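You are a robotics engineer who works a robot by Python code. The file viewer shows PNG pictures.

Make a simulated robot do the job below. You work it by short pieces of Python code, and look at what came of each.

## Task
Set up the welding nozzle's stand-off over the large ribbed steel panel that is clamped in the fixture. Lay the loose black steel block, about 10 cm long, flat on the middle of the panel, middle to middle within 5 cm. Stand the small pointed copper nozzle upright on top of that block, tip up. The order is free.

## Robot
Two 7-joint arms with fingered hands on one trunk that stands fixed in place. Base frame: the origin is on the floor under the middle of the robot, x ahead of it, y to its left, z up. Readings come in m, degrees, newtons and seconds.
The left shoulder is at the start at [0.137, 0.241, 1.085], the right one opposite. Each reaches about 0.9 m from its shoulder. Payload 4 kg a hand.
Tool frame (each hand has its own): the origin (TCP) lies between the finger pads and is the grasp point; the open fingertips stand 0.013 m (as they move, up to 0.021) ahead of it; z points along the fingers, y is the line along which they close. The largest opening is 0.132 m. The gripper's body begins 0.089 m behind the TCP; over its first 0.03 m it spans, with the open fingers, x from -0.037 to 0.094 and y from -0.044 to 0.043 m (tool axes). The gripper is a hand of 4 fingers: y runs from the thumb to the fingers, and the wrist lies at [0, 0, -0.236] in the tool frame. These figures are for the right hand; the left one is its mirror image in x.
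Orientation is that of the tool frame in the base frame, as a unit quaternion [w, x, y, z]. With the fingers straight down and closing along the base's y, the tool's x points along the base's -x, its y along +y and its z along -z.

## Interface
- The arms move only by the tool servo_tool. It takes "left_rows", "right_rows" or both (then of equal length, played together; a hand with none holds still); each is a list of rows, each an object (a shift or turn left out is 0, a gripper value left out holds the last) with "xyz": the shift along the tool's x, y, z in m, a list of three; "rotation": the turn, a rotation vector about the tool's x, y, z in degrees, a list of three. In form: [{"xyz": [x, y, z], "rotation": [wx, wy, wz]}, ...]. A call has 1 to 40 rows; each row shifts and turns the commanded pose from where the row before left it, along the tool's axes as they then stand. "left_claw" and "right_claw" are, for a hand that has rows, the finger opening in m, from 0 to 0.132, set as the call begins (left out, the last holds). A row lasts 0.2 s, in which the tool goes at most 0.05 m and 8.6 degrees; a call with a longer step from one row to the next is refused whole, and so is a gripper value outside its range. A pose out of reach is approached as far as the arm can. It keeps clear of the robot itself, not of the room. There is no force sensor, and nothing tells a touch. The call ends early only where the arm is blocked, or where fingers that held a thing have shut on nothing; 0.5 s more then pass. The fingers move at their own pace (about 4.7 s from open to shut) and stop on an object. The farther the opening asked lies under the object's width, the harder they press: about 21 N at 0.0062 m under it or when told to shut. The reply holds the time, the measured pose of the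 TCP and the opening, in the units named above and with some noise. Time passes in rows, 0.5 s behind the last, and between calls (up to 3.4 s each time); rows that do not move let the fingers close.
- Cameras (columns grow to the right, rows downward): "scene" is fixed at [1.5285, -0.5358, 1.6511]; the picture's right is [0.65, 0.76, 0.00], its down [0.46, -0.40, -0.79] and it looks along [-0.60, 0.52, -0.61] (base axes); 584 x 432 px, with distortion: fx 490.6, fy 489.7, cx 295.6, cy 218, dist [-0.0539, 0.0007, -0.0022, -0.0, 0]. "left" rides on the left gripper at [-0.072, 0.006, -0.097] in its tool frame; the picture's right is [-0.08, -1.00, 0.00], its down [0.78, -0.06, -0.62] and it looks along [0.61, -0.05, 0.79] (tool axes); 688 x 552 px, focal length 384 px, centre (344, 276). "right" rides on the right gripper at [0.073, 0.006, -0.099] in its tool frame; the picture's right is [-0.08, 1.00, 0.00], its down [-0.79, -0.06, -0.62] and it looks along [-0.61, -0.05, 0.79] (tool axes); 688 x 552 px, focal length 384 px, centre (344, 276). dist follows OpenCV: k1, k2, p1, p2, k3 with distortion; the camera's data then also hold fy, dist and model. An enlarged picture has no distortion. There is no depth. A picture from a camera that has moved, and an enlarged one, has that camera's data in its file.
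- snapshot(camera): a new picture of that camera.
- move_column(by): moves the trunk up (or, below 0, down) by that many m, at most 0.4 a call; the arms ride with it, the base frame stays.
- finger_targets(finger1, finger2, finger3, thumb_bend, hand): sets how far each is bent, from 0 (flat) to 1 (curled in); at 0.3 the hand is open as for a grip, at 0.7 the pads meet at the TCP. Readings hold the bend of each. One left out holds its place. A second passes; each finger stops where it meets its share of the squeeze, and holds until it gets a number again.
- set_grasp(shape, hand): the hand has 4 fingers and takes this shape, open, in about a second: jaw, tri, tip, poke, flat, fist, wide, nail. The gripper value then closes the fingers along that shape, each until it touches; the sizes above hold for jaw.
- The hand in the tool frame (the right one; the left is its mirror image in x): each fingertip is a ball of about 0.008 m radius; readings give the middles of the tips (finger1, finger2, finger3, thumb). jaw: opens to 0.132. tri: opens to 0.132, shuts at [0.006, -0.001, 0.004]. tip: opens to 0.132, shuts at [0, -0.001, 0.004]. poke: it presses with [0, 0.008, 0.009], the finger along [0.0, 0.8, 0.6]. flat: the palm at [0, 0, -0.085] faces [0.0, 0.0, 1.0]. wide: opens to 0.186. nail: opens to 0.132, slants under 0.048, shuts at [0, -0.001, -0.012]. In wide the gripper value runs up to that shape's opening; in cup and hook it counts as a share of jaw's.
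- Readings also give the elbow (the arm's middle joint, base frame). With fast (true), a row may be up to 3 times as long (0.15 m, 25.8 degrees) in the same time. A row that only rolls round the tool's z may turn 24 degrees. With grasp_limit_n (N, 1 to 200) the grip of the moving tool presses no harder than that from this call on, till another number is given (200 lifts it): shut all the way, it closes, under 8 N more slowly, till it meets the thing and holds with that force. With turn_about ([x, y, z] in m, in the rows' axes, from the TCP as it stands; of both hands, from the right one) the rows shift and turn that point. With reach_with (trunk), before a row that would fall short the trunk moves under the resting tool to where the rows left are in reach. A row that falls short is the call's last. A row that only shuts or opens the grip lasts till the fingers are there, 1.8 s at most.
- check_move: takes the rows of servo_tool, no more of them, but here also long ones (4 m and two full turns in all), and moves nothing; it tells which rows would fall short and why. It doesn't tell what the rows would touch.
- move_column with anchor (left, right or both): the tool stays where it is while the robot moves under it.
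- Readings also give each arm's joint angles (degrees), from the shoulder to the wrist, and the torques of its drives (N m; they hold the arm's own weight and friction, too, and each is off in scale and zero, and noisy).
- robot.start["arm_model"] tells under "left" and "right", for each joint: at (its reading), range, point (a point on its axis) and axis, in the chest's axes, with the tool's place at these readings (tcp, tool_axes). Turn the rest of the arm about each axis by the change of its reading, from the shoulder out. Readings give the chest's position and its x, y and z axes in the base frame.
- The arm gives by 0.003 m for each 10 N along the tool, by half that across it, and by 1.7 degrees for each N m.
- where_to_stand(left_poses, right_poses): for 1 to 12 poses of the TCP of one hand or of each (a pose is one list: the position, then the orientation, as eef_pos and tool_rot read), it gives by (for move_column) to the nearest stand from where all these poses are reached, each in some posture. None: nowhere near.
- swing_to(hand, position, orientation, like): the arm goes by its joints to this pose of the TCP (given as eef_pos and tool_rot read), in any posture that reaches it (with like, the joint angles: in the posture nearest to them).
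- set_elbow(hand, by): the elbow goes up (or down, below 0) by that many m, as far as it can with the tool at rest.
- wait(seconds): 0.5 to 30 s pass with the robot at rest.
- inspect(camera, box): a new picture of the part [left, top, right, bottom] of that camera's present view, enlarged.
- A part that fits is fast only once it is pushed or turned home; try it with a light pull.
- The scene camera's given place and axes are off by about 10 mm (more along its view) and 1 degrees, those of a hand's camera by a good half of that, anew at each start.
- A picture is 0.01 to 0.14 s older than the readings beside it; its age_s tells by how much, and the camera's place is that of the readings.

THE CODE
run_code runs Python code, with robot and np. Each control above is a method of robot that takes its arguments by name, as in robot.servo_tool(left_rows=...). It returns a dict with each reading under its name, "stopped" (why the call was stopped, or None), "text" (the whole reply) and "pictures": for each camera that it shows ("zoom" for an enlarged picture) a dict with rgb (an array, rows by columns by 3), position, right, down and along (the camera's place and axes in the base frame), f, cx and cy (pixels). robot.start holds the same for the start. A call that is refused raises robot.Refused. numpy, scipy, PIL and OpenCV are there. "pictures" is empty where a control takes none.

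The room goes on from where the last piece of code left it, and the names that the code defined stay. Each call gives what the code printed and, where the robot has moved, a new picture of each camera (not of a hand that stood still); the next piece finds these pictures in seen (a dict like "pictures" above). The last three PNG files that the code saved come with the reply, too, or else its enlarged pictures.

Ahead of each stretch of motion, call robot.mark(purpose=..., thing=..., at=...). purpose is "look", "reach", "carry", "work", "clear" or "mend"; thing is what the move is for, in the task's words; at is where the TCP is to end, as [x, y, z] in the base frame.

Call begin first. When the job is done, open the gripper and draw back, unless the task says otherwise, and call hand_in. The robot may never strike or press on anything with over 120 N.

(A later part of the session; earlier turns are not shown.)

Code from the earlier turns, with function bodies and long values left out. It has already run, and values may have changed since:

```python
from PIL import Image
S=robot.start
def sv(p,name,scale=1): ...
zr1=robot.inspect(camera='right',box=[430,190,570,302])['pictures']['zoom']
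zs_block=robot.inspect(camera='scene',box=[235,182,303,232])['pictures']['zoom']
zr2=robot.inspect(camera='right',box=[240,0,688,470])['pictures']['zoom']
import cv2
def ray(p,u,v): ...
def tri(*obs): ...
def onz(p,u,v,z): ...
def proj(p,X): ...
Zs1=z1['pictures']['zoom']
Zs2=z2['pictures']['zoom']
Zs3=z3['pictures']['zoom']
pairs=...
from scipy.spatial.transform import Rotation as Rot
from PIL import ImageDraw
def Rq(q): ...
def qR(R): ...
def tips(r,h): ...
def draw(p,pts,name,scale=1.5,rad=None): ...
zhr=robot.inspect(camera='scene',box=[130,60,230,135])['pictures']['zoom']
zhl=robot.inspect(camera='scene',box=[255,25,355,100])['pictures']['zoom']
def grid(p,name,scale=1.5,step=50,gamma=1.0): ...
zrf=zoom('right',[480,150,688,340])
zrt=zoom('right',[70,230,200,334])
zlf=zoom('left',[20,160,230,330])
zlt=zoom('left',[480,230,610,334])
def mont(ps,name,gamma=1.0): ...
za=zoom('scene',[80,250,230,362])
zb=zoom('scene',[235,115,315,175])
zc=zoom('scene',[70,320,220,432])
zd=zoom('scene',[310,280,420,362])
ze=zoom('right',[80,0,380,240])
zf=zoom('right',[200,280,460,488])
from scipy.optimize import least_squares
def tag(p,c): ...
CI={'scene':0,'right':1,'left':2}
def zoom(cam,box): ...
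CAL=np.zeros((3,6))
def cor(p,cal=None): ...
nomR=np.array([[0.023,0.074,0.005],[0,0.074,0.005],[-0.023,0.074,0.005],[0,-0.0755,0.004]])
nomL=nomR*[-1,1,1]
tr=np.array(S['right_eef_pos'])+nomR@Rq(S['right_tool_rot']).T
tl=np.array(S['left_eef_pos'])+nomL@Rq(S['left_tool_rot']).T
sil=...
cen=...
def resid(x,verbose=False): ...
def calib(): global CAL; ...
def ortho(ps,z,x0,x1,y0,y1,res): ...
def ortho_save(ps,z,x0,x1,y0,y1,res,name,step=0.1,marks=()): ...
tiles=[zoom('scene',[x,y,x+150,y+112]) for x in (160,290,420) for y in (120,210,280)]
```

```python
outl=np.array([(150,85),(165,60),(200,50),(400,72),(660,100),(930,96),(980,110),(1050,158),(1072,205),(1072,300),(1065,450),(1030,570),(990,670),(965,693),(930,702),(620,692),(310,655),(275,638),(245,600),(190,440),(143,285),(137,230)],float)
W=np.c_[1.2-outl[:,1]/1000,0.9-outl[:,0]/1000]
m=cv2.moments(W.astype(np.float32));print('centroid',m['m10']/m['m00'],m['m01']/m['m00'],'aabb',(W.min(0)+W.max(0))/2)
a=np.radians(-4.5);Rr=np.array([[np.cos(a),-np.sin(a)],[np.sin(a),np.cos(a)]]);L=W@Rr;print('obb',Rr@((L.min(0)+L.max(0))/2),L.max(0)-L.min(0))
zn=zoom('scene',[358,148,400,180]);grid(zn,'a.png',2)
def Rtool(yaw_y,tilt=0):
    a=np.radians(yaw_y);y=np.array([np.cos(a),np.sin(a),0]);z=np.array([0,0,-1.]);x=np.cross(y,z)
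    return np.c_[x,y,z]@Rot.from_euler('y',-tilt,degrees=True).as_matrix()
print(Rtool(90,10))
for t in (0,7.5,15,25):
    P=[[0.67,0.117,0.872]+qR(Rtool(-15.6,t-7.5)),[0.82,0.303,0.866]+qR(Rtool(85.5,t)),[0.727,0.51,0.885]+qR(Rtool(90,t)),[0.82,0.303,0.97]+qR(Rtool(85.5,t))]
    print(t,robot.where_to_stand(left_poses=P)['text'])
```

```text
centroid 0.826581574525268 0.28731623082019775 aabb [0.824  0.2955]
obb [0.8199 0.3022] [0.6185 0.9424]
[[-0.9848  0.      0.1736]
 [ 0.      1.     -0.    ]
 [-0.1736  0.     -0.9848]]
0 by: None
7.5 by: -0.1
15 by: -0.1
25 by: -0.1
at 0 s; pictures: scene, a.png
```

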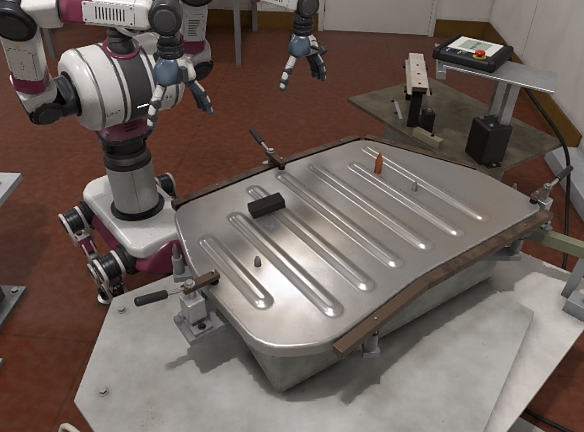

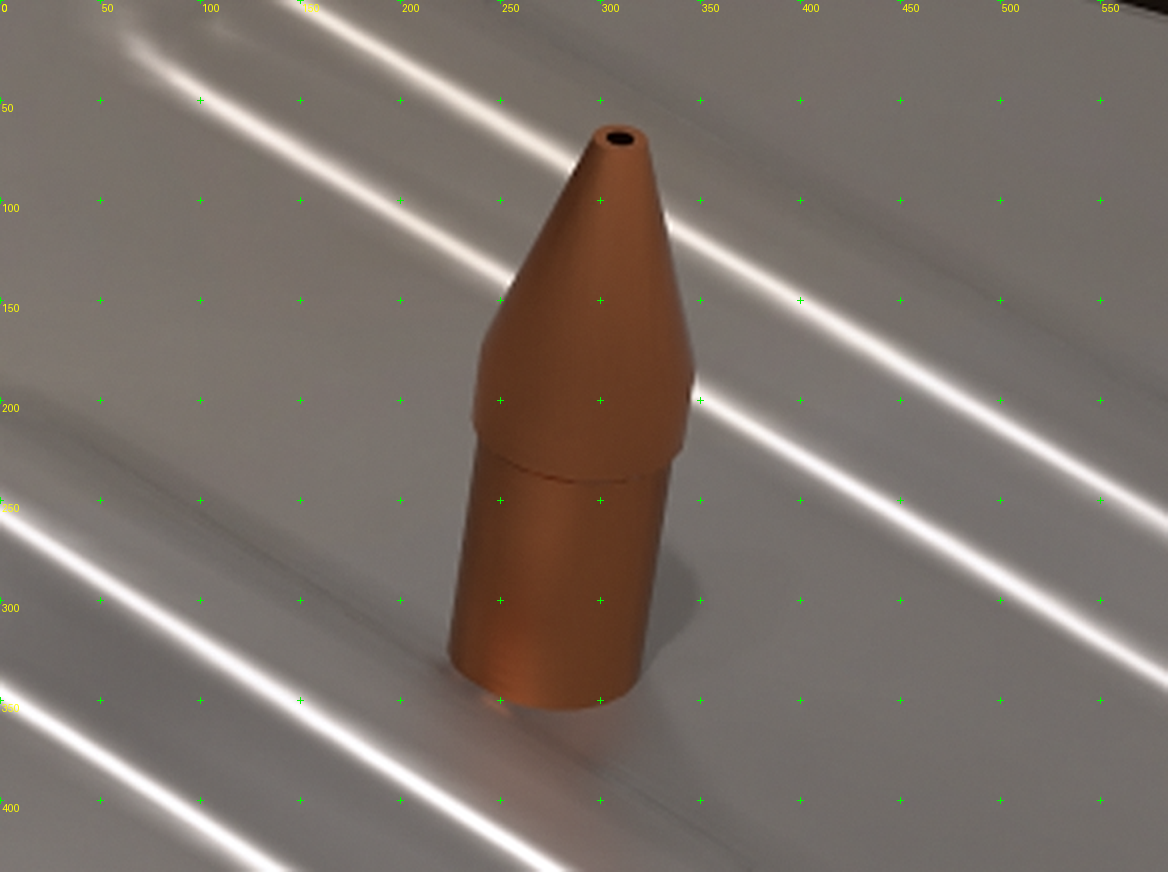

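```python
q=cor(zn);NB=onz(q,272,330,0.849);dep=(NB-q['position'])@q['along'];print('base',NB,'diam',97*dep/q['f'],107*dep/q['f'])
for h in (0.025,0.03,0.035,0.04,0.06,0.065,0.07): print(h,proj(q,NB+[0,0,h]))
def pose(r,h='left'): return np.array(r[h+'_eef_pos'],float),Rq(r[h+'_tool_rot'])
def row(p0,R0,p1,R1): return {'xyz':(R0.T@(np.array(p1)-p0)).tolist(),'rotation':np.degrees(Rot.from_matrix(R0.T@R1).as_rotvec()).tolist()}
def rows_of(p0,R0,Ps):
    out=[]
    for p,R in Ps: out.append(row(p0,R0,p,R));p0,R0=np.array(p,float),R
    return out
p0,R0=pose(S)
for yaw,t in ((-15.6,0),(-15.6,10),(164.4,7.5)):
    print(yaw,t,robot.check_move(left_rows=rows_of(p0,R0,[([0.67,0.117,0.98],Rtool(yaw,t)),([0.67,0.117,0.872],Rtool(yaw,t))]))['text'])
for nm,P in (('block',[0.67,0.117,0.872]+qR(Rtool(-15.6,0))),('blockup',[0.67,0.117,0.97]+qR(Rtool(-15.6,0))),('pl',[0.82,0.303,0.866]+qR(Rtool(85.5,7.5))),('pl15',[0.82,0.303,0.866]+qR(Rtool(85.5,15))),('pl25',[0.82,0.303,0.866]+qR(Rtool(85.5,25))),('noz',[0.727,0.51,0.885]+qR(Rtool(90,15))),('up',[0.82,0.303,0.97]+qR(Rtool(85.5,25)))):
    print(nm,robot.where_to_stand(left_poses=[P])['text'])
```

```text
base [0.7281 0.5072 0.849 ] diam 0.022030298130677865 0.024301462886417848
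0.025 [285.2478 235.8226]
0.03 [287.9689 216.7275]
0.035 [290.7012 197.554 ]
0.04 [293.4448 178.3016]
0.06 [304.5328 100.4935]
0.065 [307.3336  80.8393]
0.07 [310.1461  61.1033]
-15.6 0 left hand would fall short: row 1, 2 (row 1: the arm would meet the robot's body; short by 0.427 m and 104.0 degrees; another posture of the arm reaches the last pose; with reach_with the robot looks for a place from which the rows are in reach)
left fingertips at the last pose, as now bent (base frame): [[0.735, 0.076, 0.865], [0.741, 0.098, 0.865], [0.747, 0.12, 0.865], [0.596, 0.138, 0.867]]
-15.6 10 left hand would fall short: row 1, 2 (row 1: the arm would meet the robot's body; short by 0.427 m and 105.0 degrees; another posture of the arm reaches the last pose; with reach_with the robot looks for a place from which the rows are in reach)
left fingertips at the last pose, as now bent (base frame): [[0.735, 0.075, 0.869], [0.741, 0.097, 0.865], [0.747, 0.119, 0.861], [0.596, 0.138, 0.867]]
164.4 7.5 left hand would fall short: row 1, 2 (row 1: the arm would meet the robot's body; short by 0.43 m and 74.0 degrees; another posture of the arm reaches the last pose; with reach_with the robot looks for a place from which the rows are in reach)
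left fingertips at the last pose, as now bent (base frame): [[0.605, 0.16, 0.869], [0.599, 0.138, 0.866], [0.592, 0.116, 0.863], [0.743, 0.098, 0.866]]
block by: -0.1
blockup by: -0.1
pl by: -0.1
pl15 by: -0.1
pl25 by: -0.1
noz by: -0.1
up by: -0.1
at 0 s; pictures: scene
```

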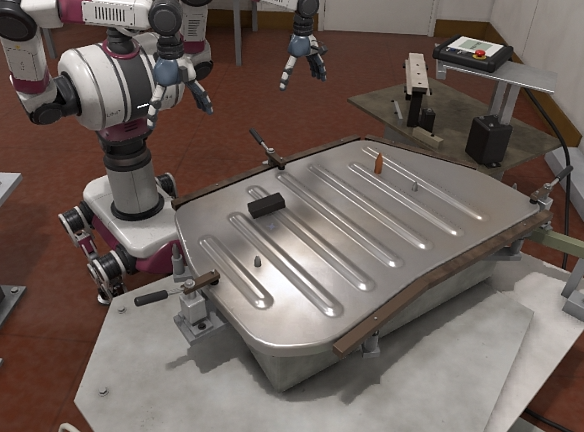

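```python
AM=S['arm_model']
def fk(h,qd,r):
    m=AM[h];T=np.eye(4);pts=[]
    for i in range(7):
        ax=np.array(m['axis'][i]);ax=ax/np.linalg.norm(ax);pt=np.array(m['point'][i]);pts.append(T[:3,:3]@pt+T[:3,3])
        Ri=Rot.from_rotvec(ax*np.radians(qd[i]-m['at'][i])).as_matrix();Ti=np.eye(4);Ti[:3,:3]=Ri;Ti[:3,3]=pt-Ri@pt;T=T@Ti
    C=np.array(r['chest axes']).T;c=np.array(r['chest position'])
    return c+C@(T[:3,:3]@np.array(m['tcp'])+T[:3,3]),C@T[:3,:3]@np.array(m['tool_axes']).T,np.array(pts)@C.T+c
print([k for k in S.keys()])
print(fk('left',S['left_joint angles'],S))
def ik(h,p,R,r,q0,w=1e-4):
    lo,hi=np.array(AM[h]['range']).T
    def f(q):
        P,RR,_=fk(h,q,r);return np.r_[P-p,0.3*Rot.from_matrix(R.T@RR).as_rotvec(),w*np.radians(q-q0)]
    s=least_squares(f,np.clip(q0,lo+.01,hi-.01),bounds=(lo,hi));return s.x,np.linalg.norm(s.fun[:6])
rng=np.random.default_rng(0)
for k in range(10):
    q0=np.array(S['left_joint angles'])+(rng.normal(size=7)*40 if k else 0)
    qq,e=ik('left',np.array([0.67,0.117,0.97]),Rtool(-15.6,0),S,q0);print(np.round(qq),round(e,4),fk('left',qq,S)[2][3])
for d in ([0.1,0,0],[0.1,0,-0.05],[0.1,-0.05,-0.05],[0,0,-0.05],[0.2,-0.1,-0.07],[0.1,-0.1,-0.07]):
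    print(d,robot.check_move(left_rows=rows_of(p0,R0,[(p0+d,R0)]))['text'].split('\n')[0])
for x in (0.5,0.6,0.7,0.75,0.8,0.82,0.85,0.9):
    print(x,[robot.where_to_stand(left_poses=[[x,0.30,z]+qR(Rtool(90,0))])['text'] for z in (0.866,0.97)])
```

```text
['stopped', 'text', 'time', 'left_eef_pos', 'left_tool_rot', 'left_opening', 'left_shape', 'left_bend', 'left_fingertips', 'left_joint angles', 'left_joint torques', 'left_elbow', 'right_eef_pos', 'right_tool_rot', 'right_opening', 'right_shape', 'right_bend', 'right_fingertips', 'right_joint angles', 'right_joint torques', 'right_elbow', 'trunk travel left (down, up)', 'chest position', 'chest axes', 'pictures', 'arm_model']
(array([0.4178, 0.4616, 1.0533]), array([[-1.    ,  0.0008,  0.0004],
       [ 0.0008,  1.    ,  0.0011],
       [-0.0004,  0.0011, -1.    ]]), array([[0.1372, 0.1709, 1.0843],
       [0.1372, 0.2419, 1.0843],
       [0.1869, 0.2123, 1.1695],
       [0.3179, 0.1697, 1.3687],
       [0.3631, 0.265 , 1.3591],
       [0.4177, 0.4613, 1.2895],
       [0.4178, 0.4614, 1.2345]]))
[159. -23. -10.  75.  26. -67. -19.] 0.0 [0.3676 0.1126 1.3055]
[160. -12.   5.  75.   6. -64.  -6.] 0.0 [0.3772 0.1679 1.3202]
[159. -23. -10.  75.  26. -67. -19.] 0.0 [0.3676 0.1126 1.3055]
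[159. -23. -10.  75.  26. -67. -19.] 0.0 [0.3676 0.1126 1.3055]
[159. -23. -10.  75.  26. -67. -19.] 0.0 [0.3676 0.1126 1.3055]
[159. -23. -10.  75.  26. -67. -19.] 0.0 [0.3676 0.1126 1.3055]
[153.   3.  21.  69. 164.  69. 172.] 0.0704 [0.4062 0.2492 1.2995]
[153.   3.  21.  69. 164.  69. 172.] 0.0704 [0.4062 0.2492 1.2995]
[159. -23. -10.  75.  26. -67. -19.] 0.0 [0.3676 0.1126 1.3055]
[153.   3.  21.  69. 164.  69. 172.] 0.0704 [0.4062 0.2492 1.2995]
[0.1, 0, 0] every row is in reach
[0.1, 0, -0.05] every row is in reach
[0.1, -0.05, -0.05] every row is in reach
[0, 0, -0.05] every row is in reach
[0.2, -0.1, -0.07] every row is in reach
[0.1, -0.1, -0.07] left hand would fall short: row 1 (row 1: the arm would meet the robot's body; short by 0.148 m and 0.0 degrees; another posture of the arm reaches the last pose; with reach_with the robot looks for a place from which the rows are in reach)
0.5 ['by: 0.0', 'by: 0.0']
0.6 ['by: 0.0', 'by: 0.0']
0.7 ['by: -0.1', 'by: -0.1']
0.75 ['by: -0.1', 'by: -0.1']
0.8 ['by: -0.1', 'by: None']
0.82 ['by: -0.1', 'by: None']
0.85 ['by: None', 'by: None']
0.9 ['by: None', 'by: None']
at 0 s; pictures: scene
```

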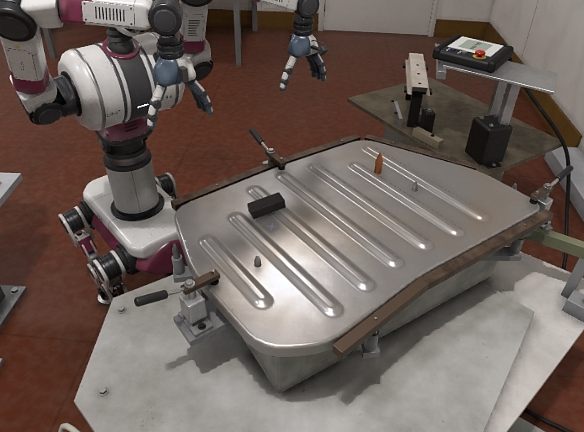

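```python
from scipy.spatial.transform import Slerp
def bez(P,t):
    P=[np.array(p,float) for p in P]
    while len(P)>1: P=[a+(b-a)*t for a,b in zip(P[:-1],P[1:])]
    return P[0]
def path(ctrl,Ra,Rb,n,r0=0,r1=1,ease=True):
    ts=np.linspace(0,1,400);pts=np.array([bez(ctrl,t) for t in ts]);s=np.r_[0,np.cumsum(np.linalg.norm(np.diff(pts,axis=0),axis=1))];s/=s[-1]
    sl=Slerp([0,1],Rot.from_matrix([Ra,Rb]));out=[]
    k=np.arange(n)+0.5;w=np.minimum(1,np.minimum(k,n-k)/max(1,0.22*n)) if ease else np.ones(n);us=np.cumsum(w)/w.sum()
    for u in us:
        p=np.array([np.interp(u,s,pts[:,j]) for j in range(3)]);out.append((p,sl(np.clip((u-r0)/(r1-r0),0,1)).as_matrix()))
    return out
def chk(r,Ps):
    p,R=pose(r);return robot.check_move(left_rows=rows_of(p,R,Ps))['text'].split('\n')[0]
for yaw,t,t2 in ((-15.6,0,7.5),(-15.6,10,17.5),(-15.6,18,25.5),(164.4,15,7.5)):
    A=path([p0,[0.66,0.42,1.02],[0.67,0.117,0.98]],R0,Rtool(yaw,t),10,ease=False)+[([0.67,0.117,0.872],Rtool(yaw,t))]
    B=path([[0.67,0.117,0.872],[0.67,0.117,0.96],[0.82,0.303,0.96],[0.82,0.303,0.866]],Rtool(yaw,t),Rtool(85.5,t2),10,ease=False)
    print(yaw,t,chk(S,A+B))
```

```text
-15.6 0 every row is in reach
-15.6 10 every row is in reach
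-15.6 18 every row is in reach
164.4 15 left hand would fall short: row 3, 4, 5, 6, 7, 8, 9, 10, 11, 12, 13, 14, 15, 16 (row 3: the arm would meet the robot's body; short by 0.036 m and 6.0 degrees; another posture of the arm reaches the last pose; with reach_with the robot looks for a place from which the rows are in reach)
at 0 s; pictures: scene
```

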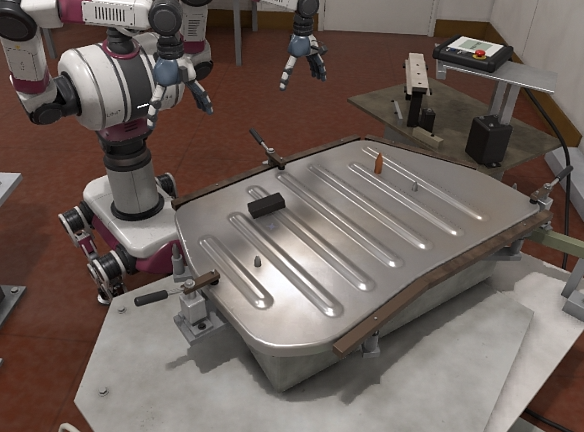

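```python
last=S
def go(Ps,claw=None,**kw):
    global last,cmd
    p,R=cmd
    a=dict(left_rows=rows_of(p,R,Ps),**kw)
    if claw is not None: a['left_claw']=claw
    last=robot.servo_tool(**a);cmd=(np.array(Ps[-1][0],float),Ps[-1][1])
    pm,Rm=pose(last)
    print('stopped',last['stopped'],'t',last['time'],'pos',pm,'err',pm-cmd[0],np.degrees(Rot.from_matrix(cmd[1].T@Rm).as_rotvec()),'open',last['left_opening'])
    print('tips',last['left_fingertips'],'q',last['left_joint angles'],'chest',last['chest position'])
    return last
cmd=pose(S)
Rb=Rtool(-15.5,2.5);BC=np.array([0.670,0.1185,0.8735])
hov=BC+[0,0,0.085]
A=path([p0,[0.66,0.40,1.03],[0.67,0.13,1.02],hov],R0,Rb,18,r1=0.92)
c=chk(S,A);print(c)
rw=rows_of(p0,R0,A);print(max(np.linalg.norm(r['xyz']) for r in rw),max(np.linalg.norm(r['rotation']) for r in rw))
if c.startswith('every'):
    robot.mark(purpose='reach',thing='black steel block',at=[0.670,0.1185,0.885])
    go(A,claw=0.072);print(last['text'])
```

```text
every row is in reach
0.03394267678495672 8.168884036420527
stopped None t 4.1 pos [0.6699 0.1187 0.9574] err [-0.0001  0.0002 -0.0011] [-0.0244 -0.1125  0.1878] open 0.0721
tips [[-0.0229, 0.0444, 0.0051], [-0.0002, 0.0436, 0.0056], [0.0225, 0.0437, 0.0052], [0.0, -0.0445, 0.004]] q [158.8, -12.6, 2.5, 76.2, 11.8, -62.4, -11.0] chest [0.1185, 0.0001, 1.0906]
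time: 4.1
left_eef_pos: [0.6699, 0.1187, 0.9574]
left_tool_rot: [0.014, 0.797, 0.604, -0.018]
left_opening: 0.0721
left_shape: jaw
left_bend: [0.48, 0.48, 0.48, 0.48]
left_fingertips: [[-0.0229, 0.0444, 0.0051], [-0.0002, 0.0436, 0.0056], [0.0225, 0.0437, 0.0052], [0.0, -0.0445, 0.004]]
left_joint angles: [158.8, -12.6, 2.5, 76.2, 11.8, -62.4, -11.0]
left_joint torques: [18.29, 2.63, 0.03, -5.17, 0.11, -0.05, 0.06]
left_elbow: [0.3821, 0.1645, 1.3143]
right_eef_pos: [0.5071, -0.0214, 1.1188]
right_tool_rot: [0.0, -0.001, 1.0, 0.0]
right_opening: 0.132
right_shape: jaw
right_bend: [0.3, 0.3, 0.3, 0.3]
right_fingertips: [[0.0231, 0.074, 0.005], [0.0004, 0.0741, 0.0053], [-0.0223, 0.0737, 0.0051], [-0.0002, -0.0753, 0.0044]]
right_joint angles: [169.8, 10.8, 58.0, 90.3, 148.9, 82.3, 147.3]
right_joint torques: [11.87, 3.23, 5.26, -5.93, -0.26, -0.13, 0.15]
right_elbow: [0.3221, -0.2805, 1.3708]
left joints allow a turn about the tool's z of: [200.0, -20.0]
trunk travel left (down, up): [-0.103, 0.248]
chest position: [0.1185, 0.0001, 1.0906]
chest axes: [[0.9399, 0.0, -0.3413], [0.0, 1.0, 0.0], [0.3413, 0.0, 0.9399]]
at 4 s; pictures: scene, left
```

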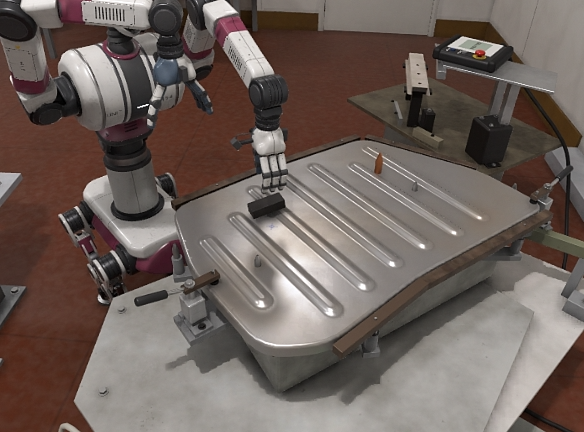

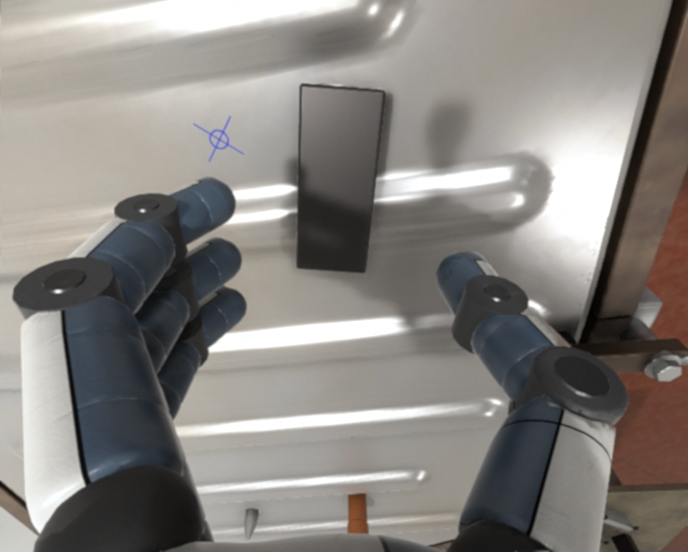

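```python
H1=last
L1=tag(seen['left'],2)
l1a=zoom('left',[180,70,440,279]);l1b=zoom('left',[230,440,390,552]);l1c=zoom('left',[588,320,688,400])
mont([l1a,l1b],'a.png');mont([l1c],'b.png')
for k in ('mark','top far -y','top far +y','top near +y','top near -y','nearclamp'):
    X,_=tri(*[(cor(p),u,v) for p,u,v in pairs[k]]);print(k,proj(cor(l1a),X),proj(cor(l1c),X))
print(proj(cor(l1b),NB))
```

```text
mark [112.7345 182.2838] [-2515.0358 -1244.3864]
top far -y [330.6684  39.7895] [-1947.3451 -1615.5665]
top far +y [320.0917 524.0536] [-1974.8961  -354.1184]
top near +y [495.4297 535.3459] [-1518.1622  -324.7033]
top near -y [549.8847  58.6413] [-1376.3138 -1566.4597]
nearclamp [1299.456   802.8496] [576.2266 372.1106]
[550.1736 300.1923]
at 4 s; pictures: a.png, b.png
```

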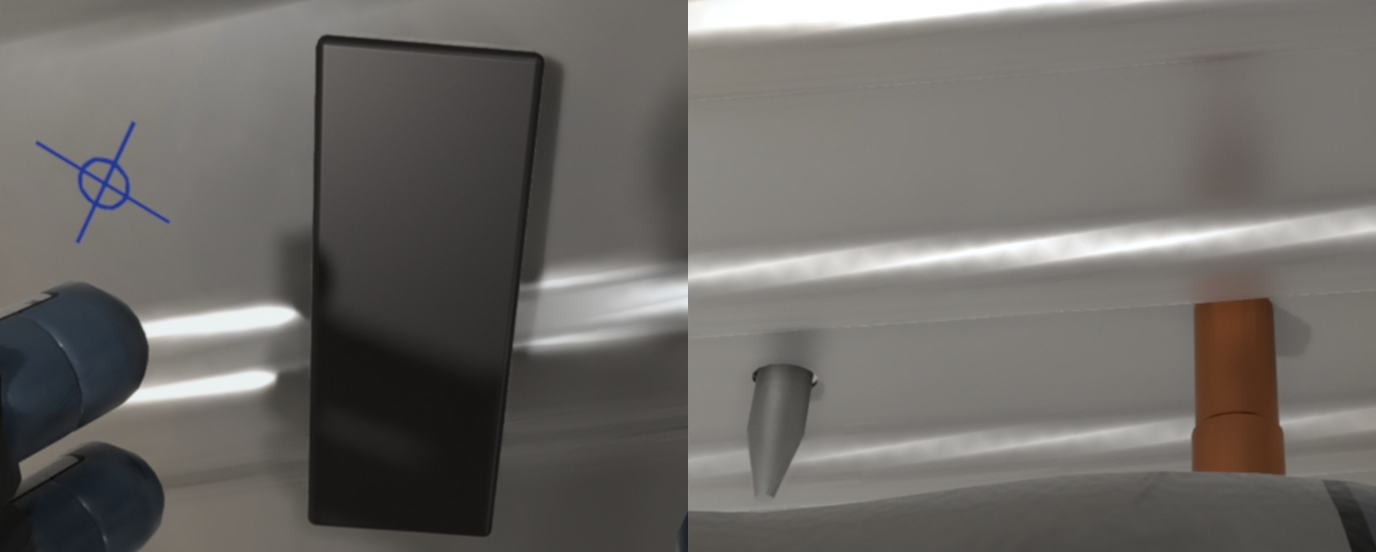

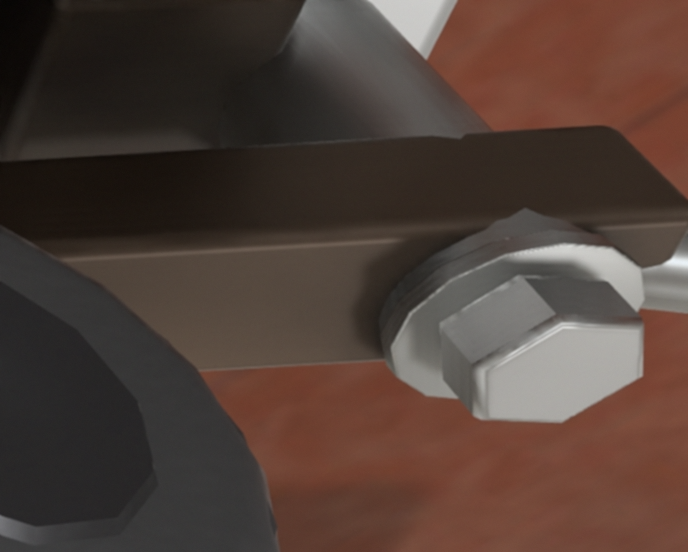

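```python
for k,ob in {'mark':(l1a,104,183),'top far -y':(l1a,321,39),'top far +y':(l1a,312,522),'top near +y':(l1a,489,533),'top near -y':(l1a,540,56),'nearclamp':(l1c,561,371)}.items():
    pairs[k]=tuple(pairs[k])+(ob,)
pairs['pin2 tip']=((Zs2,442,268),(l1b,766-688,495))
calib()
PT={k:tri(*[(cor(p),u,v) for p,u,v in pairs[k]])[0] for k in pairs}
top=np.array([PT[k] for k in ('top far -y','top far +y','top near +y','top near -y')])
ax=(top[1]-top[0]+top[2]-top[3])/2;wd=(top[0]-top[3]+top[1]-top[2])/2
print(top.mean(0),np.linalg.norm(ax),np.linalg.norm(wd),np.degrees(np.arctan2(ax[1],ax[0])),np.degrees(np.arcsin(ax[2]/np.linalg.norm(ax))))
```

```text
sil [ 0.03  0.04 -0.15 -0.13 -0.03  0.01]
sil [ 0.01  0.26 -0.02 -0.13  0.12]
sil [-0.05  0.18  0.28  0.09 -0.22]
sil [ 0.42  0.22 -0.04 -0.42 -0.38 -0.05  0.25  0.3 ]
sil [-0.13  0.08 -0.05  0.05  0.12  0.07]
sil [-0.16 -0.2   0.03  0.07]
sil [-0.02  0.25  0.08 -0.07]
sil [ 0.04  0.1  -0.12 -0.47 -0.44 -0.02  0.23  0.28]
cen [ 0.05 -0.18 -0.28]
cen [-0.09 -0.11  0.06]
cen [ 0.02 -0.3  -0.36]
cen [-0.37 -0.23  0.5 ]
cen [ 0.04 -0.23 -0.48]
cen [ 0.08 -0.15 -0.41]
cen [ 0.1  -0.25 -0.63]
cen [-0.4  -0.03  0.68]
mark [0.7319 0.088  0.8493] [0.09 0.05 0.14]
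top far -y [0.6768 0.0668 0.876 ] [0.06 0.1  0.12]
top far +y [0.7015 0.156  0.888 ] [0.35 0.11 0.34]
top near +y [0.6649 0.166  0.8888] [0.38 0.08 0.3 ]
top near -y [0.6404 0.0769 0.8769] [0.37 0.51 0.23]
bot far -y [0.6767 0.0698 0.8496] [0.13 0.13]
pin tip [ 0.8254 -0.0291  0.8786] [0.05 0.05]
bolt on near bar [0.4795 0.0837 0.8518] [0.18 0.18]
bolt1 [ 0.4954 -0.2822  0.5878] [0.05 0.05]
bolt2 [ 0.7138 -0.4352  0.5883] [0.03 0.03]
plate c1 [ 0.4352 -0.2803  0.5811] [0.54 0.54]
plate c2 [ 0.6939 -0.5033  0.578 ] [0.48 0.48]
clampbolt [ 0.8068 -0.2031  0.8884] [0.29 0.29]
clamp pin [ 0.8089 -0.1427  0.8877] [0.2 0.2]
farbolt [1.1209 0.0621 0.8519] [0.05 0.05]
nearclamp [0.4677 0.2955 0.8894] [0.22 0.11 0.13]
pin2 tip [0.8617 0.5207 0.8788] [0.07 0.07]
[[ 0.0012 -0.0083 -0.0024]
 [-0.0081 -0.0058 -0.0003]
 [-0.0001 -0.0031 -0.0138]] [[-0.2936  0.7544 -0.7422]
 [ 0.0413 -0.1617  0.0687]
 [ 0.007   0.3099  0.2484]] [0.0081 0.0098]
[0.6709 0.1164 0.8824] 0.09322221337804218 0.03792188894351306 74.55965919946446 7.361103004476973
at 4 s; pictures: none, as the robot has not moved
```

```python
G=np.array([0.6712,0.1182,0.8770])
go(path([cmd[0],G],cmd[1],Rb,6))
go([(G,Rb)],claw=0.026)
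print(last['left_bend'],last['left_joint torques'])
```

```text
stopped None t 5.8 pos [0.6708 0.1183 0.8759] err [-0.0004  0.0001 -0.0011] [ 0.0434 -0.2058  0.117 ] open 0.0721
tips [[-0.0229, 0.0444, 0.0051], [-0.0002, 0.0436, 0.0056], [0.0225, 0.0437, 0.0052], [0.0, -0.0445, 0.004]] q [151.7, -12.9, 2.6, 79.1, 11.7, -52.5, -11.5] chest [0.1189, 0.0001, 1.0905]
stopped None t 7.0 pos [0.6709 0.1192 0.8749] err [-0.0003  0.001  -0.0021] [ 0.0434 -0.2058  0.117 ] open 0.0367
tips [[-0.0224, 0.0267, 0.005], [-0.0002, 0.0259, 0.0043], [0.0225, 0.0262, 0.0051], [-0.0001, -0.0262, 0.0026]] q [151.6, -12.9, 2.6, 79.1, 11.7, -52.3, -11.5] chest [0.1199, 0.0005, 1.0917]
[0.59, 0.59, 0.59, 0.59] [20.63, 2.83, -0.04, -5.14, -0.01, -0.15, 0.09]
at 7 s; pictures: scene, left
```

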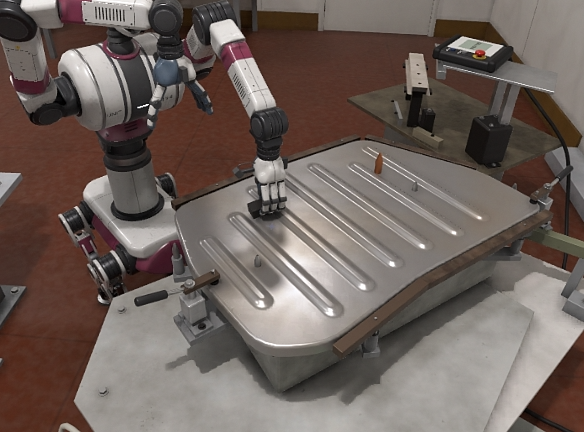

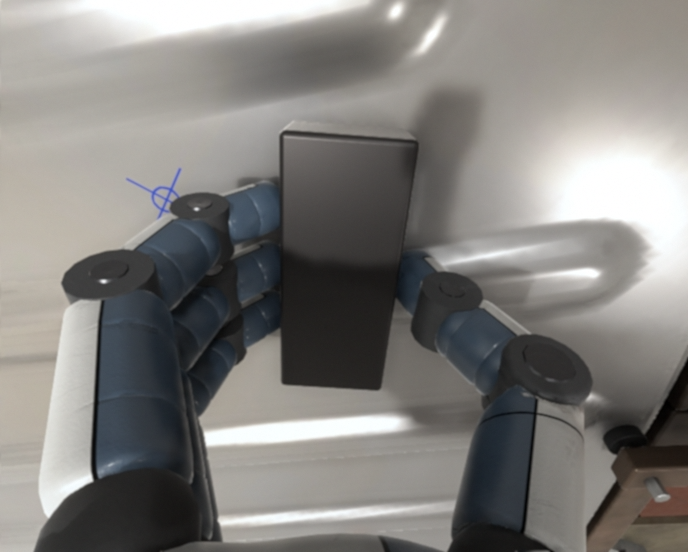

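```python
G1=last;L2=tag(seen['left'],2)
sm=zoom('scene',[285,160,415,262])
l2=zoom('left',[250,100,450,400])
ortho_save([sm],0.8497,0.6,1.1,0.15,0.45,0.0005,'a.png',0.05)
ortho_save(tiles,0.8497,0.4,1.2,-0.3,0.9,0.001,'b.png')
ortho_save([L1],0.8497,0.5,1.0,0.05,0.55,0.0005,'c.png',0.05)
```

```text
at 7 s; pictures: a.png, b.png, c.png
```

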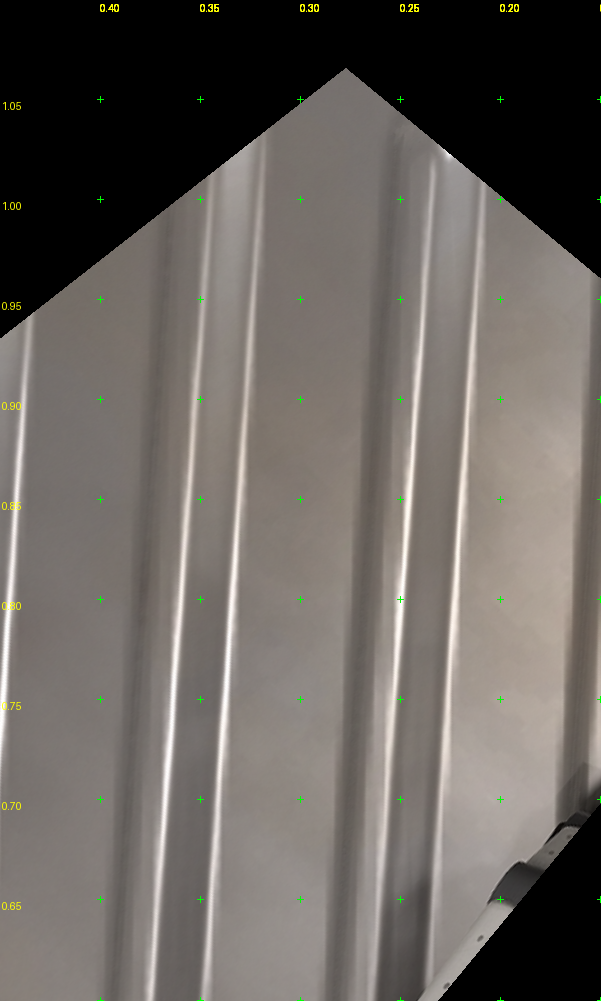

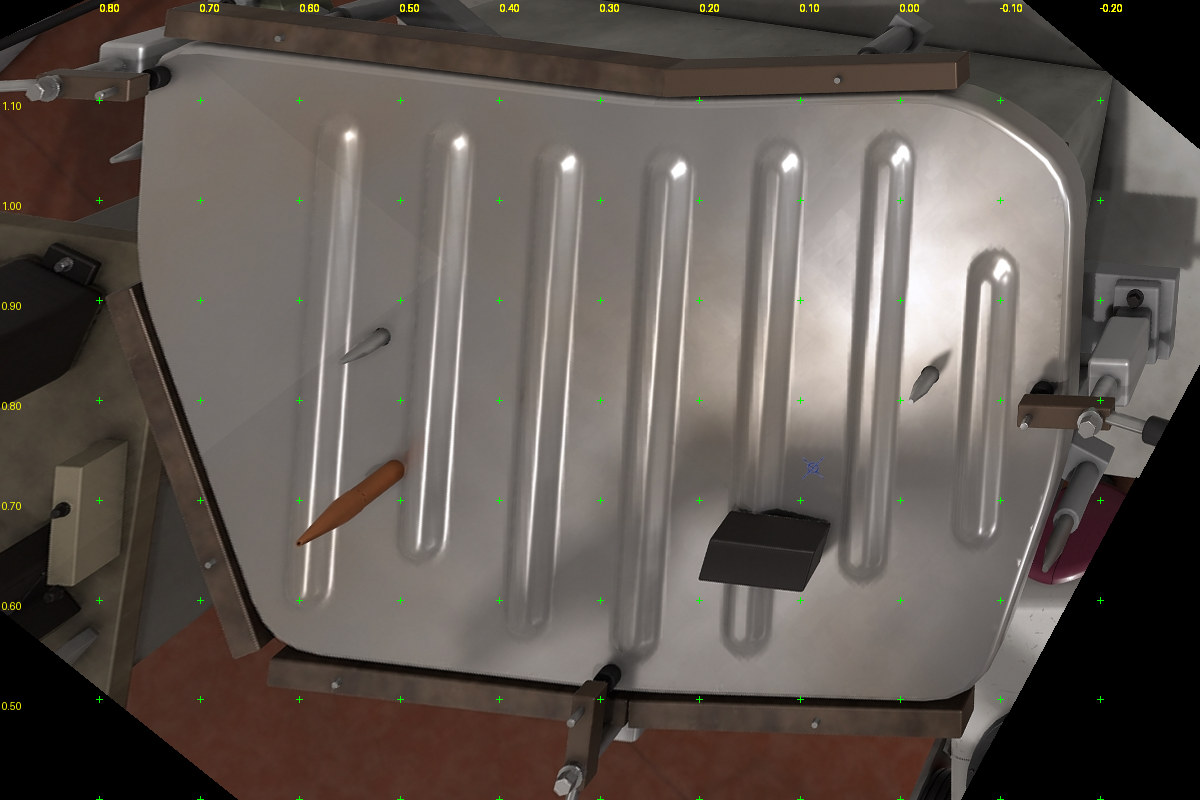

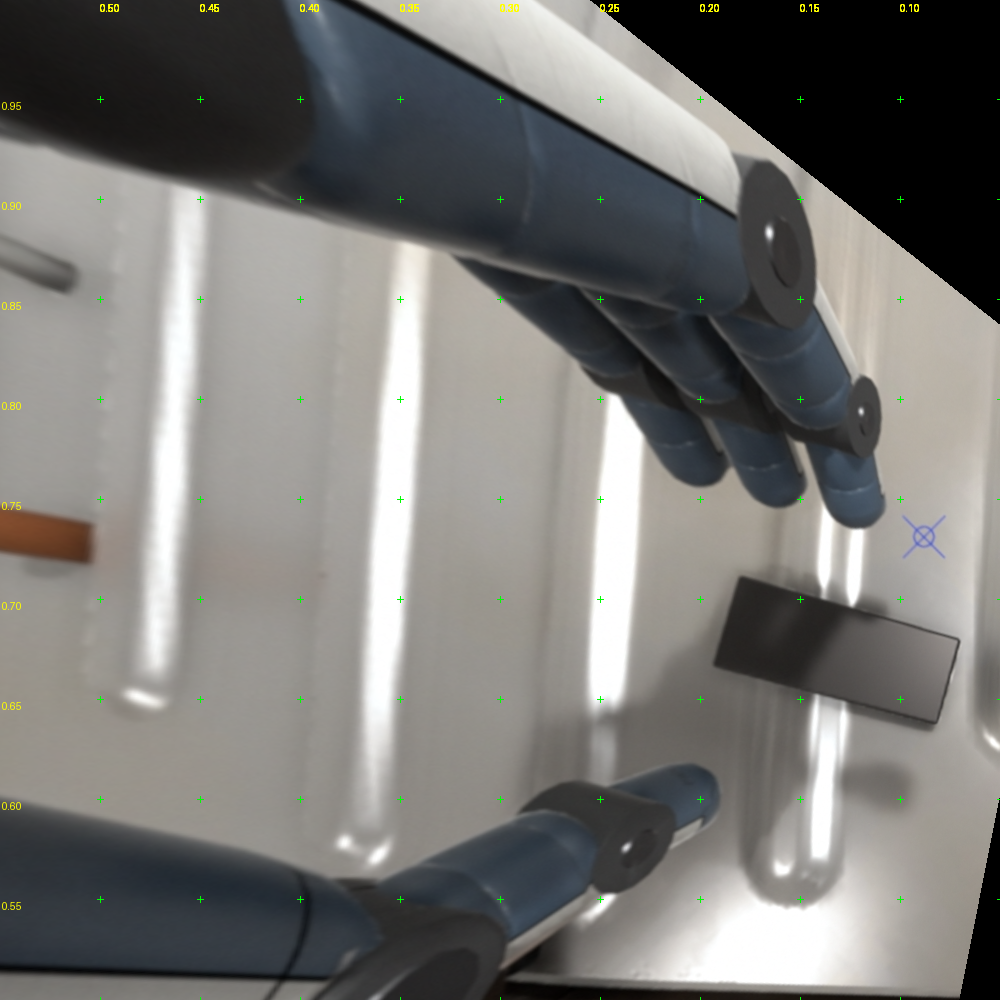

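```python
Rp=Rtool(85.7,9.9);PL=np.array([0.818,0.301,0.871])
B=path([cmd[0],cmd[0]+[0,0,0.11],PL+[-0.01,0,0.10],PL+[0,0,0.018]],cmd[1],Rp,24,r0=0.08,r1=0.92)
c=chk(last,B);print(c)
rw=rows_of(*cmd,B);print(max(np.linalg.norm(r['xyz']) for r in rw),max(np.linalg.norm(r['rotation']) for r in rw),[round(b[0][2],3) for b in B])
if c.startswith('every'):
    robot.mark(purpose='carry',thing='black steel block',at=PL.tolist())
    go(B)
```

```text
every row is in reach
0.016194085871330102 6.443051460282091 [np.float64(0.879), np.float64(0.883), np.float64(0.891), np.float64(0.901), np.float64(0.913), np.float64(0.926), np.float64(0.936), np.float64(0.943), np.float64(0.948), np.float64(0.952), np.float64(0.954), np.float64(0.955), np.float64(0.955), np.float64(0.953), np.float64(0.95), np.float64(0.945), np.float64(0.94), np.float64(0.932), np.float64(0.922), np.float64(0.912), np.float64(0.902), np.float64(0.895), np.float64(0.891), np.float64(0.889)]
stopped stopped in row 13 (left hand): the held thing left the tool; the commanded pose is now the measured one t 10.2 pos [0.7431 0.2128 0.9522] err [-0.0749 -0.0882  0.0632] [ 5.3073  2.6532 47.7534] open 0.025
tips [[-0.0237, 0.0218, 0.005], [0.0002, 0.0213, 0.0043], [0.0234, 0.021, 0.0053], [0.0004, -0.0224, 0.0043]] q [149.8, -8.7, -12.7, 63.8, 21.9, -63.6, 27.4] chest [0.1201, 0.0006, 1.0916]
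at 10 s; pictures: scene, left
```

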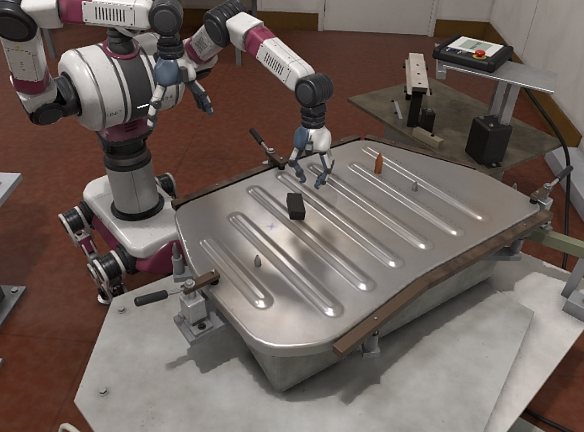

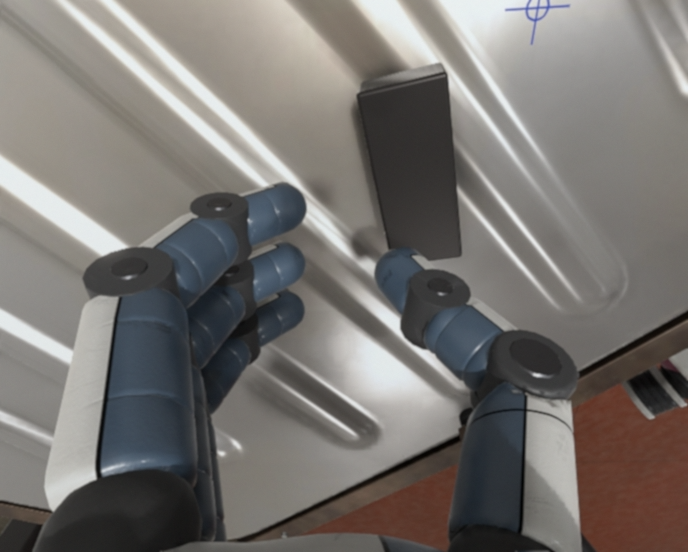

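```python
print(last['text']);print(G1['text'])
cmd=pose(last);D1=last
L3=tag(seen['left'],2)
l3=zoom('left',[270,45,550,270]);s3=zoom('scene',[265,183,329,231])
grid(l3,'a.png',1.5,gamma=0.7);grid(s3,'b.png',2,gamma=0.7);grid(l2,'c.png',1.5,gamma=0.7)
```

```text
time: 10.2
left_eef_pos: [0.7431, 0.2128, 0.9522]
left_tool_rot: [0.056, 0.441, 0.896, -0.012]
left_opening: 0.025
left_shape: jaw
left_bend: [0.62, 0.62, 0.62, 0.62]
left_fingertips: [[-0.0237, 0.0218, 0.005], [0.0002, 0.0213, 0.0043], [0.0234, 0.021, 0.0053], [0.0004, -0.0224, 0.0043]]
left_joint angles: [149.8, -8.7, -12.7, 63.8, 21.9, -63.6, 27.4]
left_joint torques: [21.83, 0.01, -0.81, -5.11, 0.06, 0.06, 0.01]
left_elbow: [0.4169, 0.1972, 1.2819]
right_eef_pos: [0.5085, -0.0213, 1.1169]
right_tool_rot: [-0.001, -0.001, 1.0, 0.0]
right_opening: 0.132
right_shape: jaw
right_bend: [0.3, 0.3, 0.3, 0.3]
right_fingertips: [[0.0231, 0.074, 0.005], [0.0004, 0.0741, 0.0053], [-0.0223, 0.0737, 0.0051], [-0.0002, -0.0753, 0.0044]]
right_joint angles: [169.7, 10.8, 57.9, 90.3, 148.8, 82.2, 147.3]
right_joint torques: [13.12, 2.68, 5.8, -6.16, -0.17, 0.08, 0.2]
right_elbow: [0.3225, -0.2781, 1.3714]
left joints allow a turn about the tool's z of: [230.0, -80.0]
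trunk travel left (down, up): [-0.102, 0.249]
chest position: [0.1201, 0.0006, 1.0916]
chest axes: [[0.9395, 0.0, -0.3424], [0.0, 1.0, -0.0001], [0.3424, 0.0001, 0.9395]]
stopped in row 13 (left hand): the held thing left the tool; the commanded pose is now the measured one
time: 7.0
left_eef_pos: [0.6709, 0.1192, 0.8749]
left_tool_rot: [0.014, 0.796, 0.604, -0.019]
left_opening: 0.0367
left_shape: jaw
left_bend: [0.59, 0.59, 0.59, 0.59]
left_fingertips: [[-0.0224, 0.0267, 0.005], [-0.0002, 0.0259, 0.0043], [0.0225, 0.0262, 0.0051], [-0.0001, -0.0262, 0.0026]]
left_joint angles: [151.6, -12.9, 2.6, 79.1, 11.7, -52.3, -11.5]
left_joint torques: [20.63, 2.83, -0.04, -5.14, -0.01, -0.15, 0.09]
left_elbow: [0.4055, 0.1614, 1.285]
right_eef_pos: [0.5077, -0.0215, 1.1183]
right_tool_rot: [0.0, -0.001, 1.0, 0.0]
right_opening: 0.132
right_shape: jaw
right_bend: [0.3, 0.3, 0.3, 0.3]
right_fingertips: [[0.0231, 0.074, 0.005], [0.0004, 0.0741, 0.0053], [-0.0223, 0.0737, 0.0051], [-0.0002, -0.0753, 0.0044]]
right_joint angles: [169.8, 10.8, 58.0, 90.3, 148.9, 82.3, 147.3]
right_joint torques: [12.52, 3.14, 5.43, -5.76, -0.15, 0.03, 0.16]
right_elbow: [0.3221, -0.2805, 1.3708]
left joints allow a turn about the tool's z of: [200.0, -10.0]
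trunk travel left (down, up): [-0.103, 0.248]
chest position: [0.1199, 0.0005, 1.0917]
chest axes: [[0.9396, 0.0, -0.3422], [0.0, 1.0, 0.0], [0.3422, 0.0, 0.9396]]
at 10 s; pictures: a.png, b.png, c.png
```

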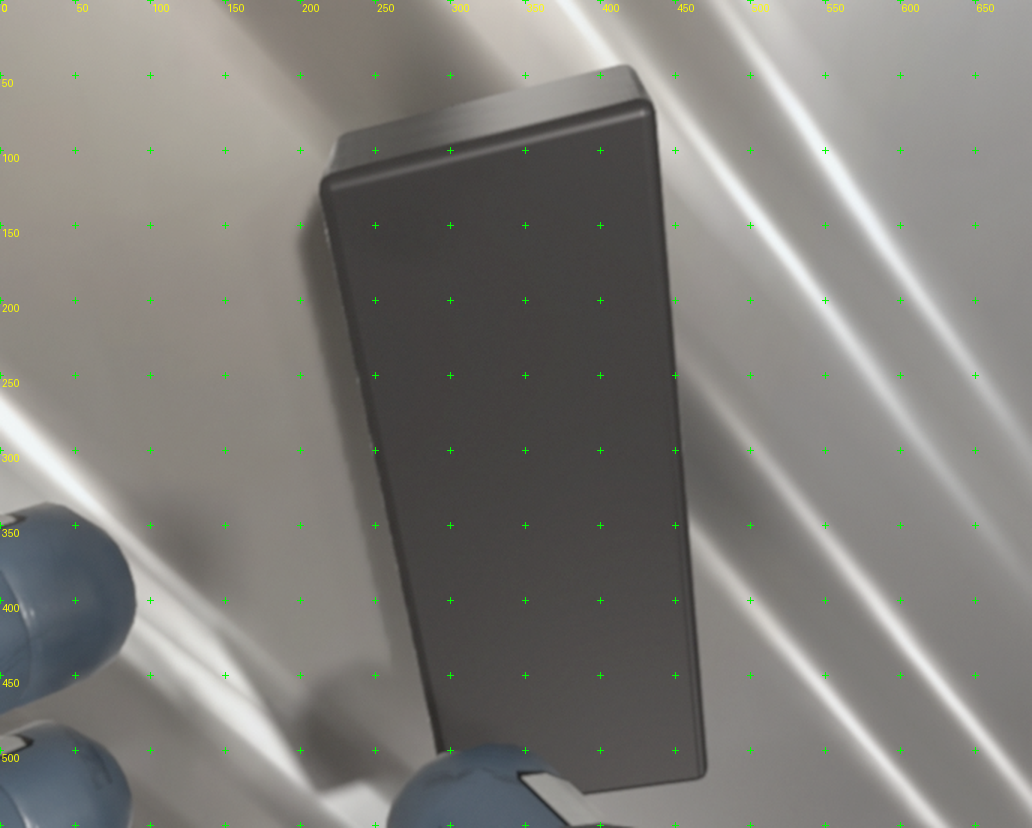

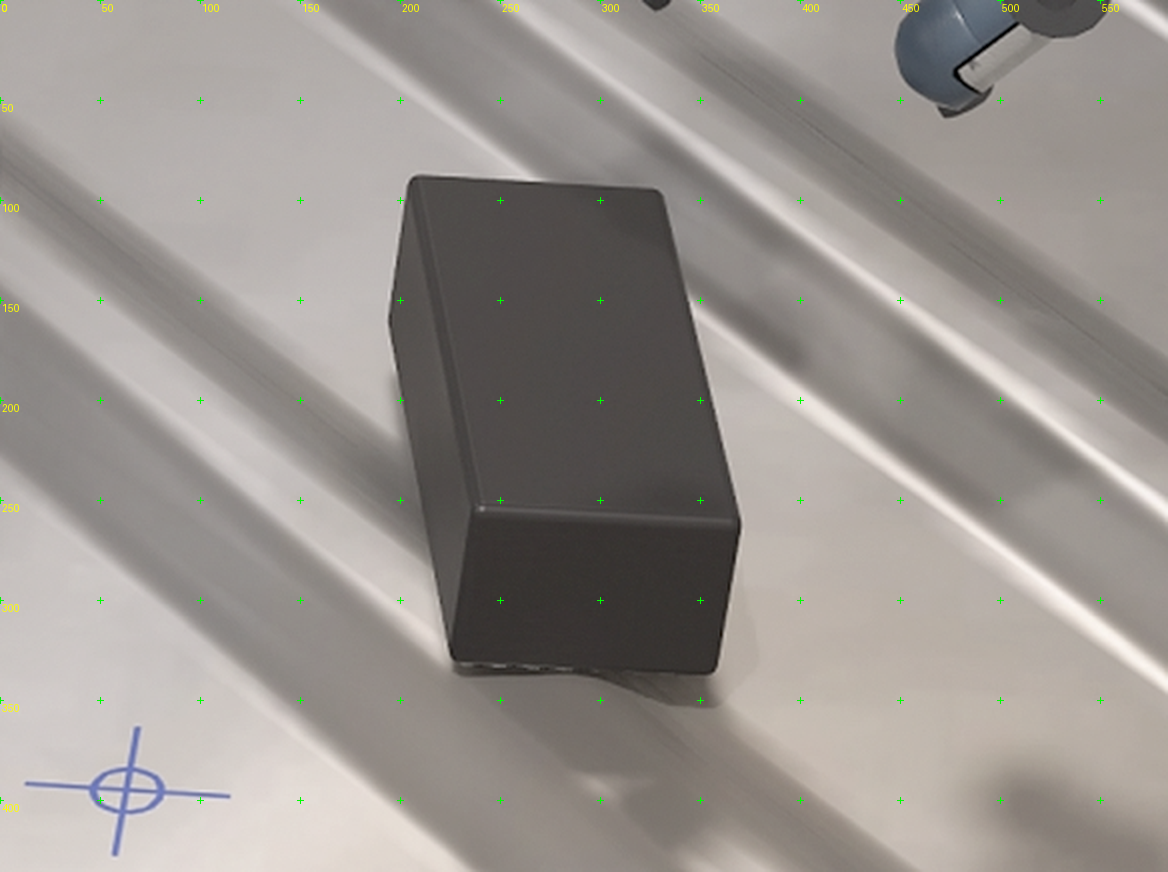

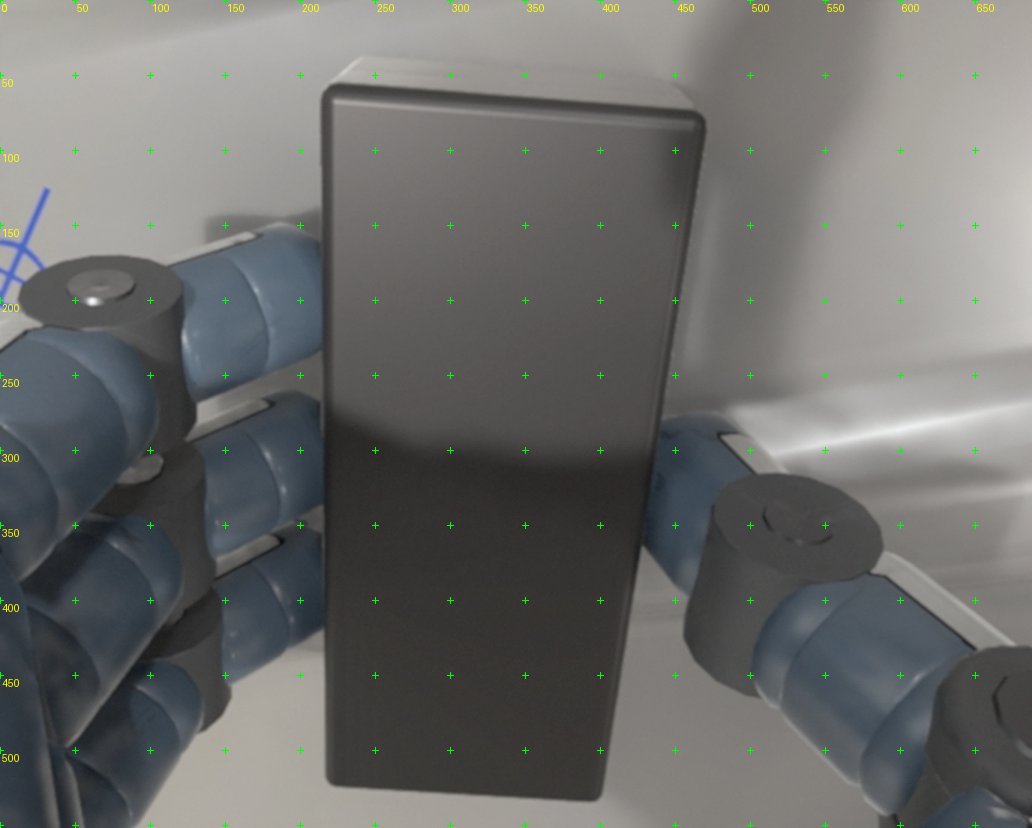

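```python
def fitbox(obs,x0,dims=None):
    def f(x):
        R=Rot.from_euler('ZYX',x[3:6]).as_matrix();dm=x[6:9] if dims is None else dims;r=[]
        for p,s,u,v in obs:
            o,d=ray(cor(p),u,v);r+=list(np.cross(x[:3]+R@(np.array(s)*dm/2)-o,d))
        return np.array(r)
    s=least_squares(f,np.r_[x0,[0.093,0.038,0.027]] if dims is None else np.array(x0,float),x_scale=0.01)
    print('c',s.x[:3],'ypr',np.degrees(s.x[3:6]),'dims',s.x[6:],'rms',np.sqrt(np.mean(s.fun**2)*3));return s.x
obs=[(s3,(1,-1,1),239,254),(s3,(1,1,1),368,260),(s3,(-1,1,1),329,96),(s3,(-1,-1,1),207,89),(s3,(1,-1,-1),227,329),(s3,(1,1,-1),357,335),(s3,(-1,-1,-1),195,160),
(l3,(1,1,1),216,122),(l3,(1,-1,1),433,69),(l3,(-1,-1,1),469,516),(l3,(1,1,-1),227,91),(l3,(1,-1,-1),420,44)]
bx=fitbox(obs,[0.72,0.17,0.868,np.radians(-40),0,0])
print('mark',tri((cor(s3),64,395),(cor(L3),537,7)))
DIM=bx[6:9]
b0=fitbox([(l2,(-1,-1,1),217,60),(l2,(-1,1,1),467,77),(l2,(1,-1,1),219,521),(l2,(1,1,1),399,532),(l2,(-1,-1,-1),243,38)],[0.67,0.118,0.869,np.radians(74),0,0],DIM)
pg,Rg=pose(G1);print('in hand',Rg.T@(b0[:3]-pg))
print([ (np.round(b[0],3).tolist(),round(np.degrees(np.arctan2(b[1][1,1],b[1][0,1])))) for b in B[:14]])
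```

```text
c [0.7229 0.1785 0.8686] ypr [-33.9951  -3.9424  -7.2077] dims [0.0929 0.0379 0.0258] rms 0.0006661937213922942
mark (array([0.7322, 0.089 , 0.8483]), [0.0009075848535021586, 0.0009075848535020538])
c [0.6715 0.1169 0.8706] ypr [74.6725 -7.1436  2.7374] dims [] rms 0.00027436023456209606
in hand [-0.0018  0.0012  0.0044]
[([0.671, 0.118, 0.879], -15), ([0.671, 0.118, 0.883], -15), ([0.672, 0.119, 0.891], -15), ([0.674, 0.122, 0.901], -15), ([0.677, 0.127, 0.913], -10), ([0.684, 0.135, 0.926], -3), ([0.691, 0.145, 0.936], 3), ([0.7, 0.157, 0.943], 9), ([0.709, 0.169, 0.948], 16), ([0.719, 0.181, 0.952], 22), ([0.729, 0.194, 0.954], 29), ([0.739, 0.207, 0.955], 35), ([0.749, 0.219, 0.955], 42), ([0.758, 0.232, 0.953], 48)]
at 10 s; pictures: none, as the robot has not moved
```

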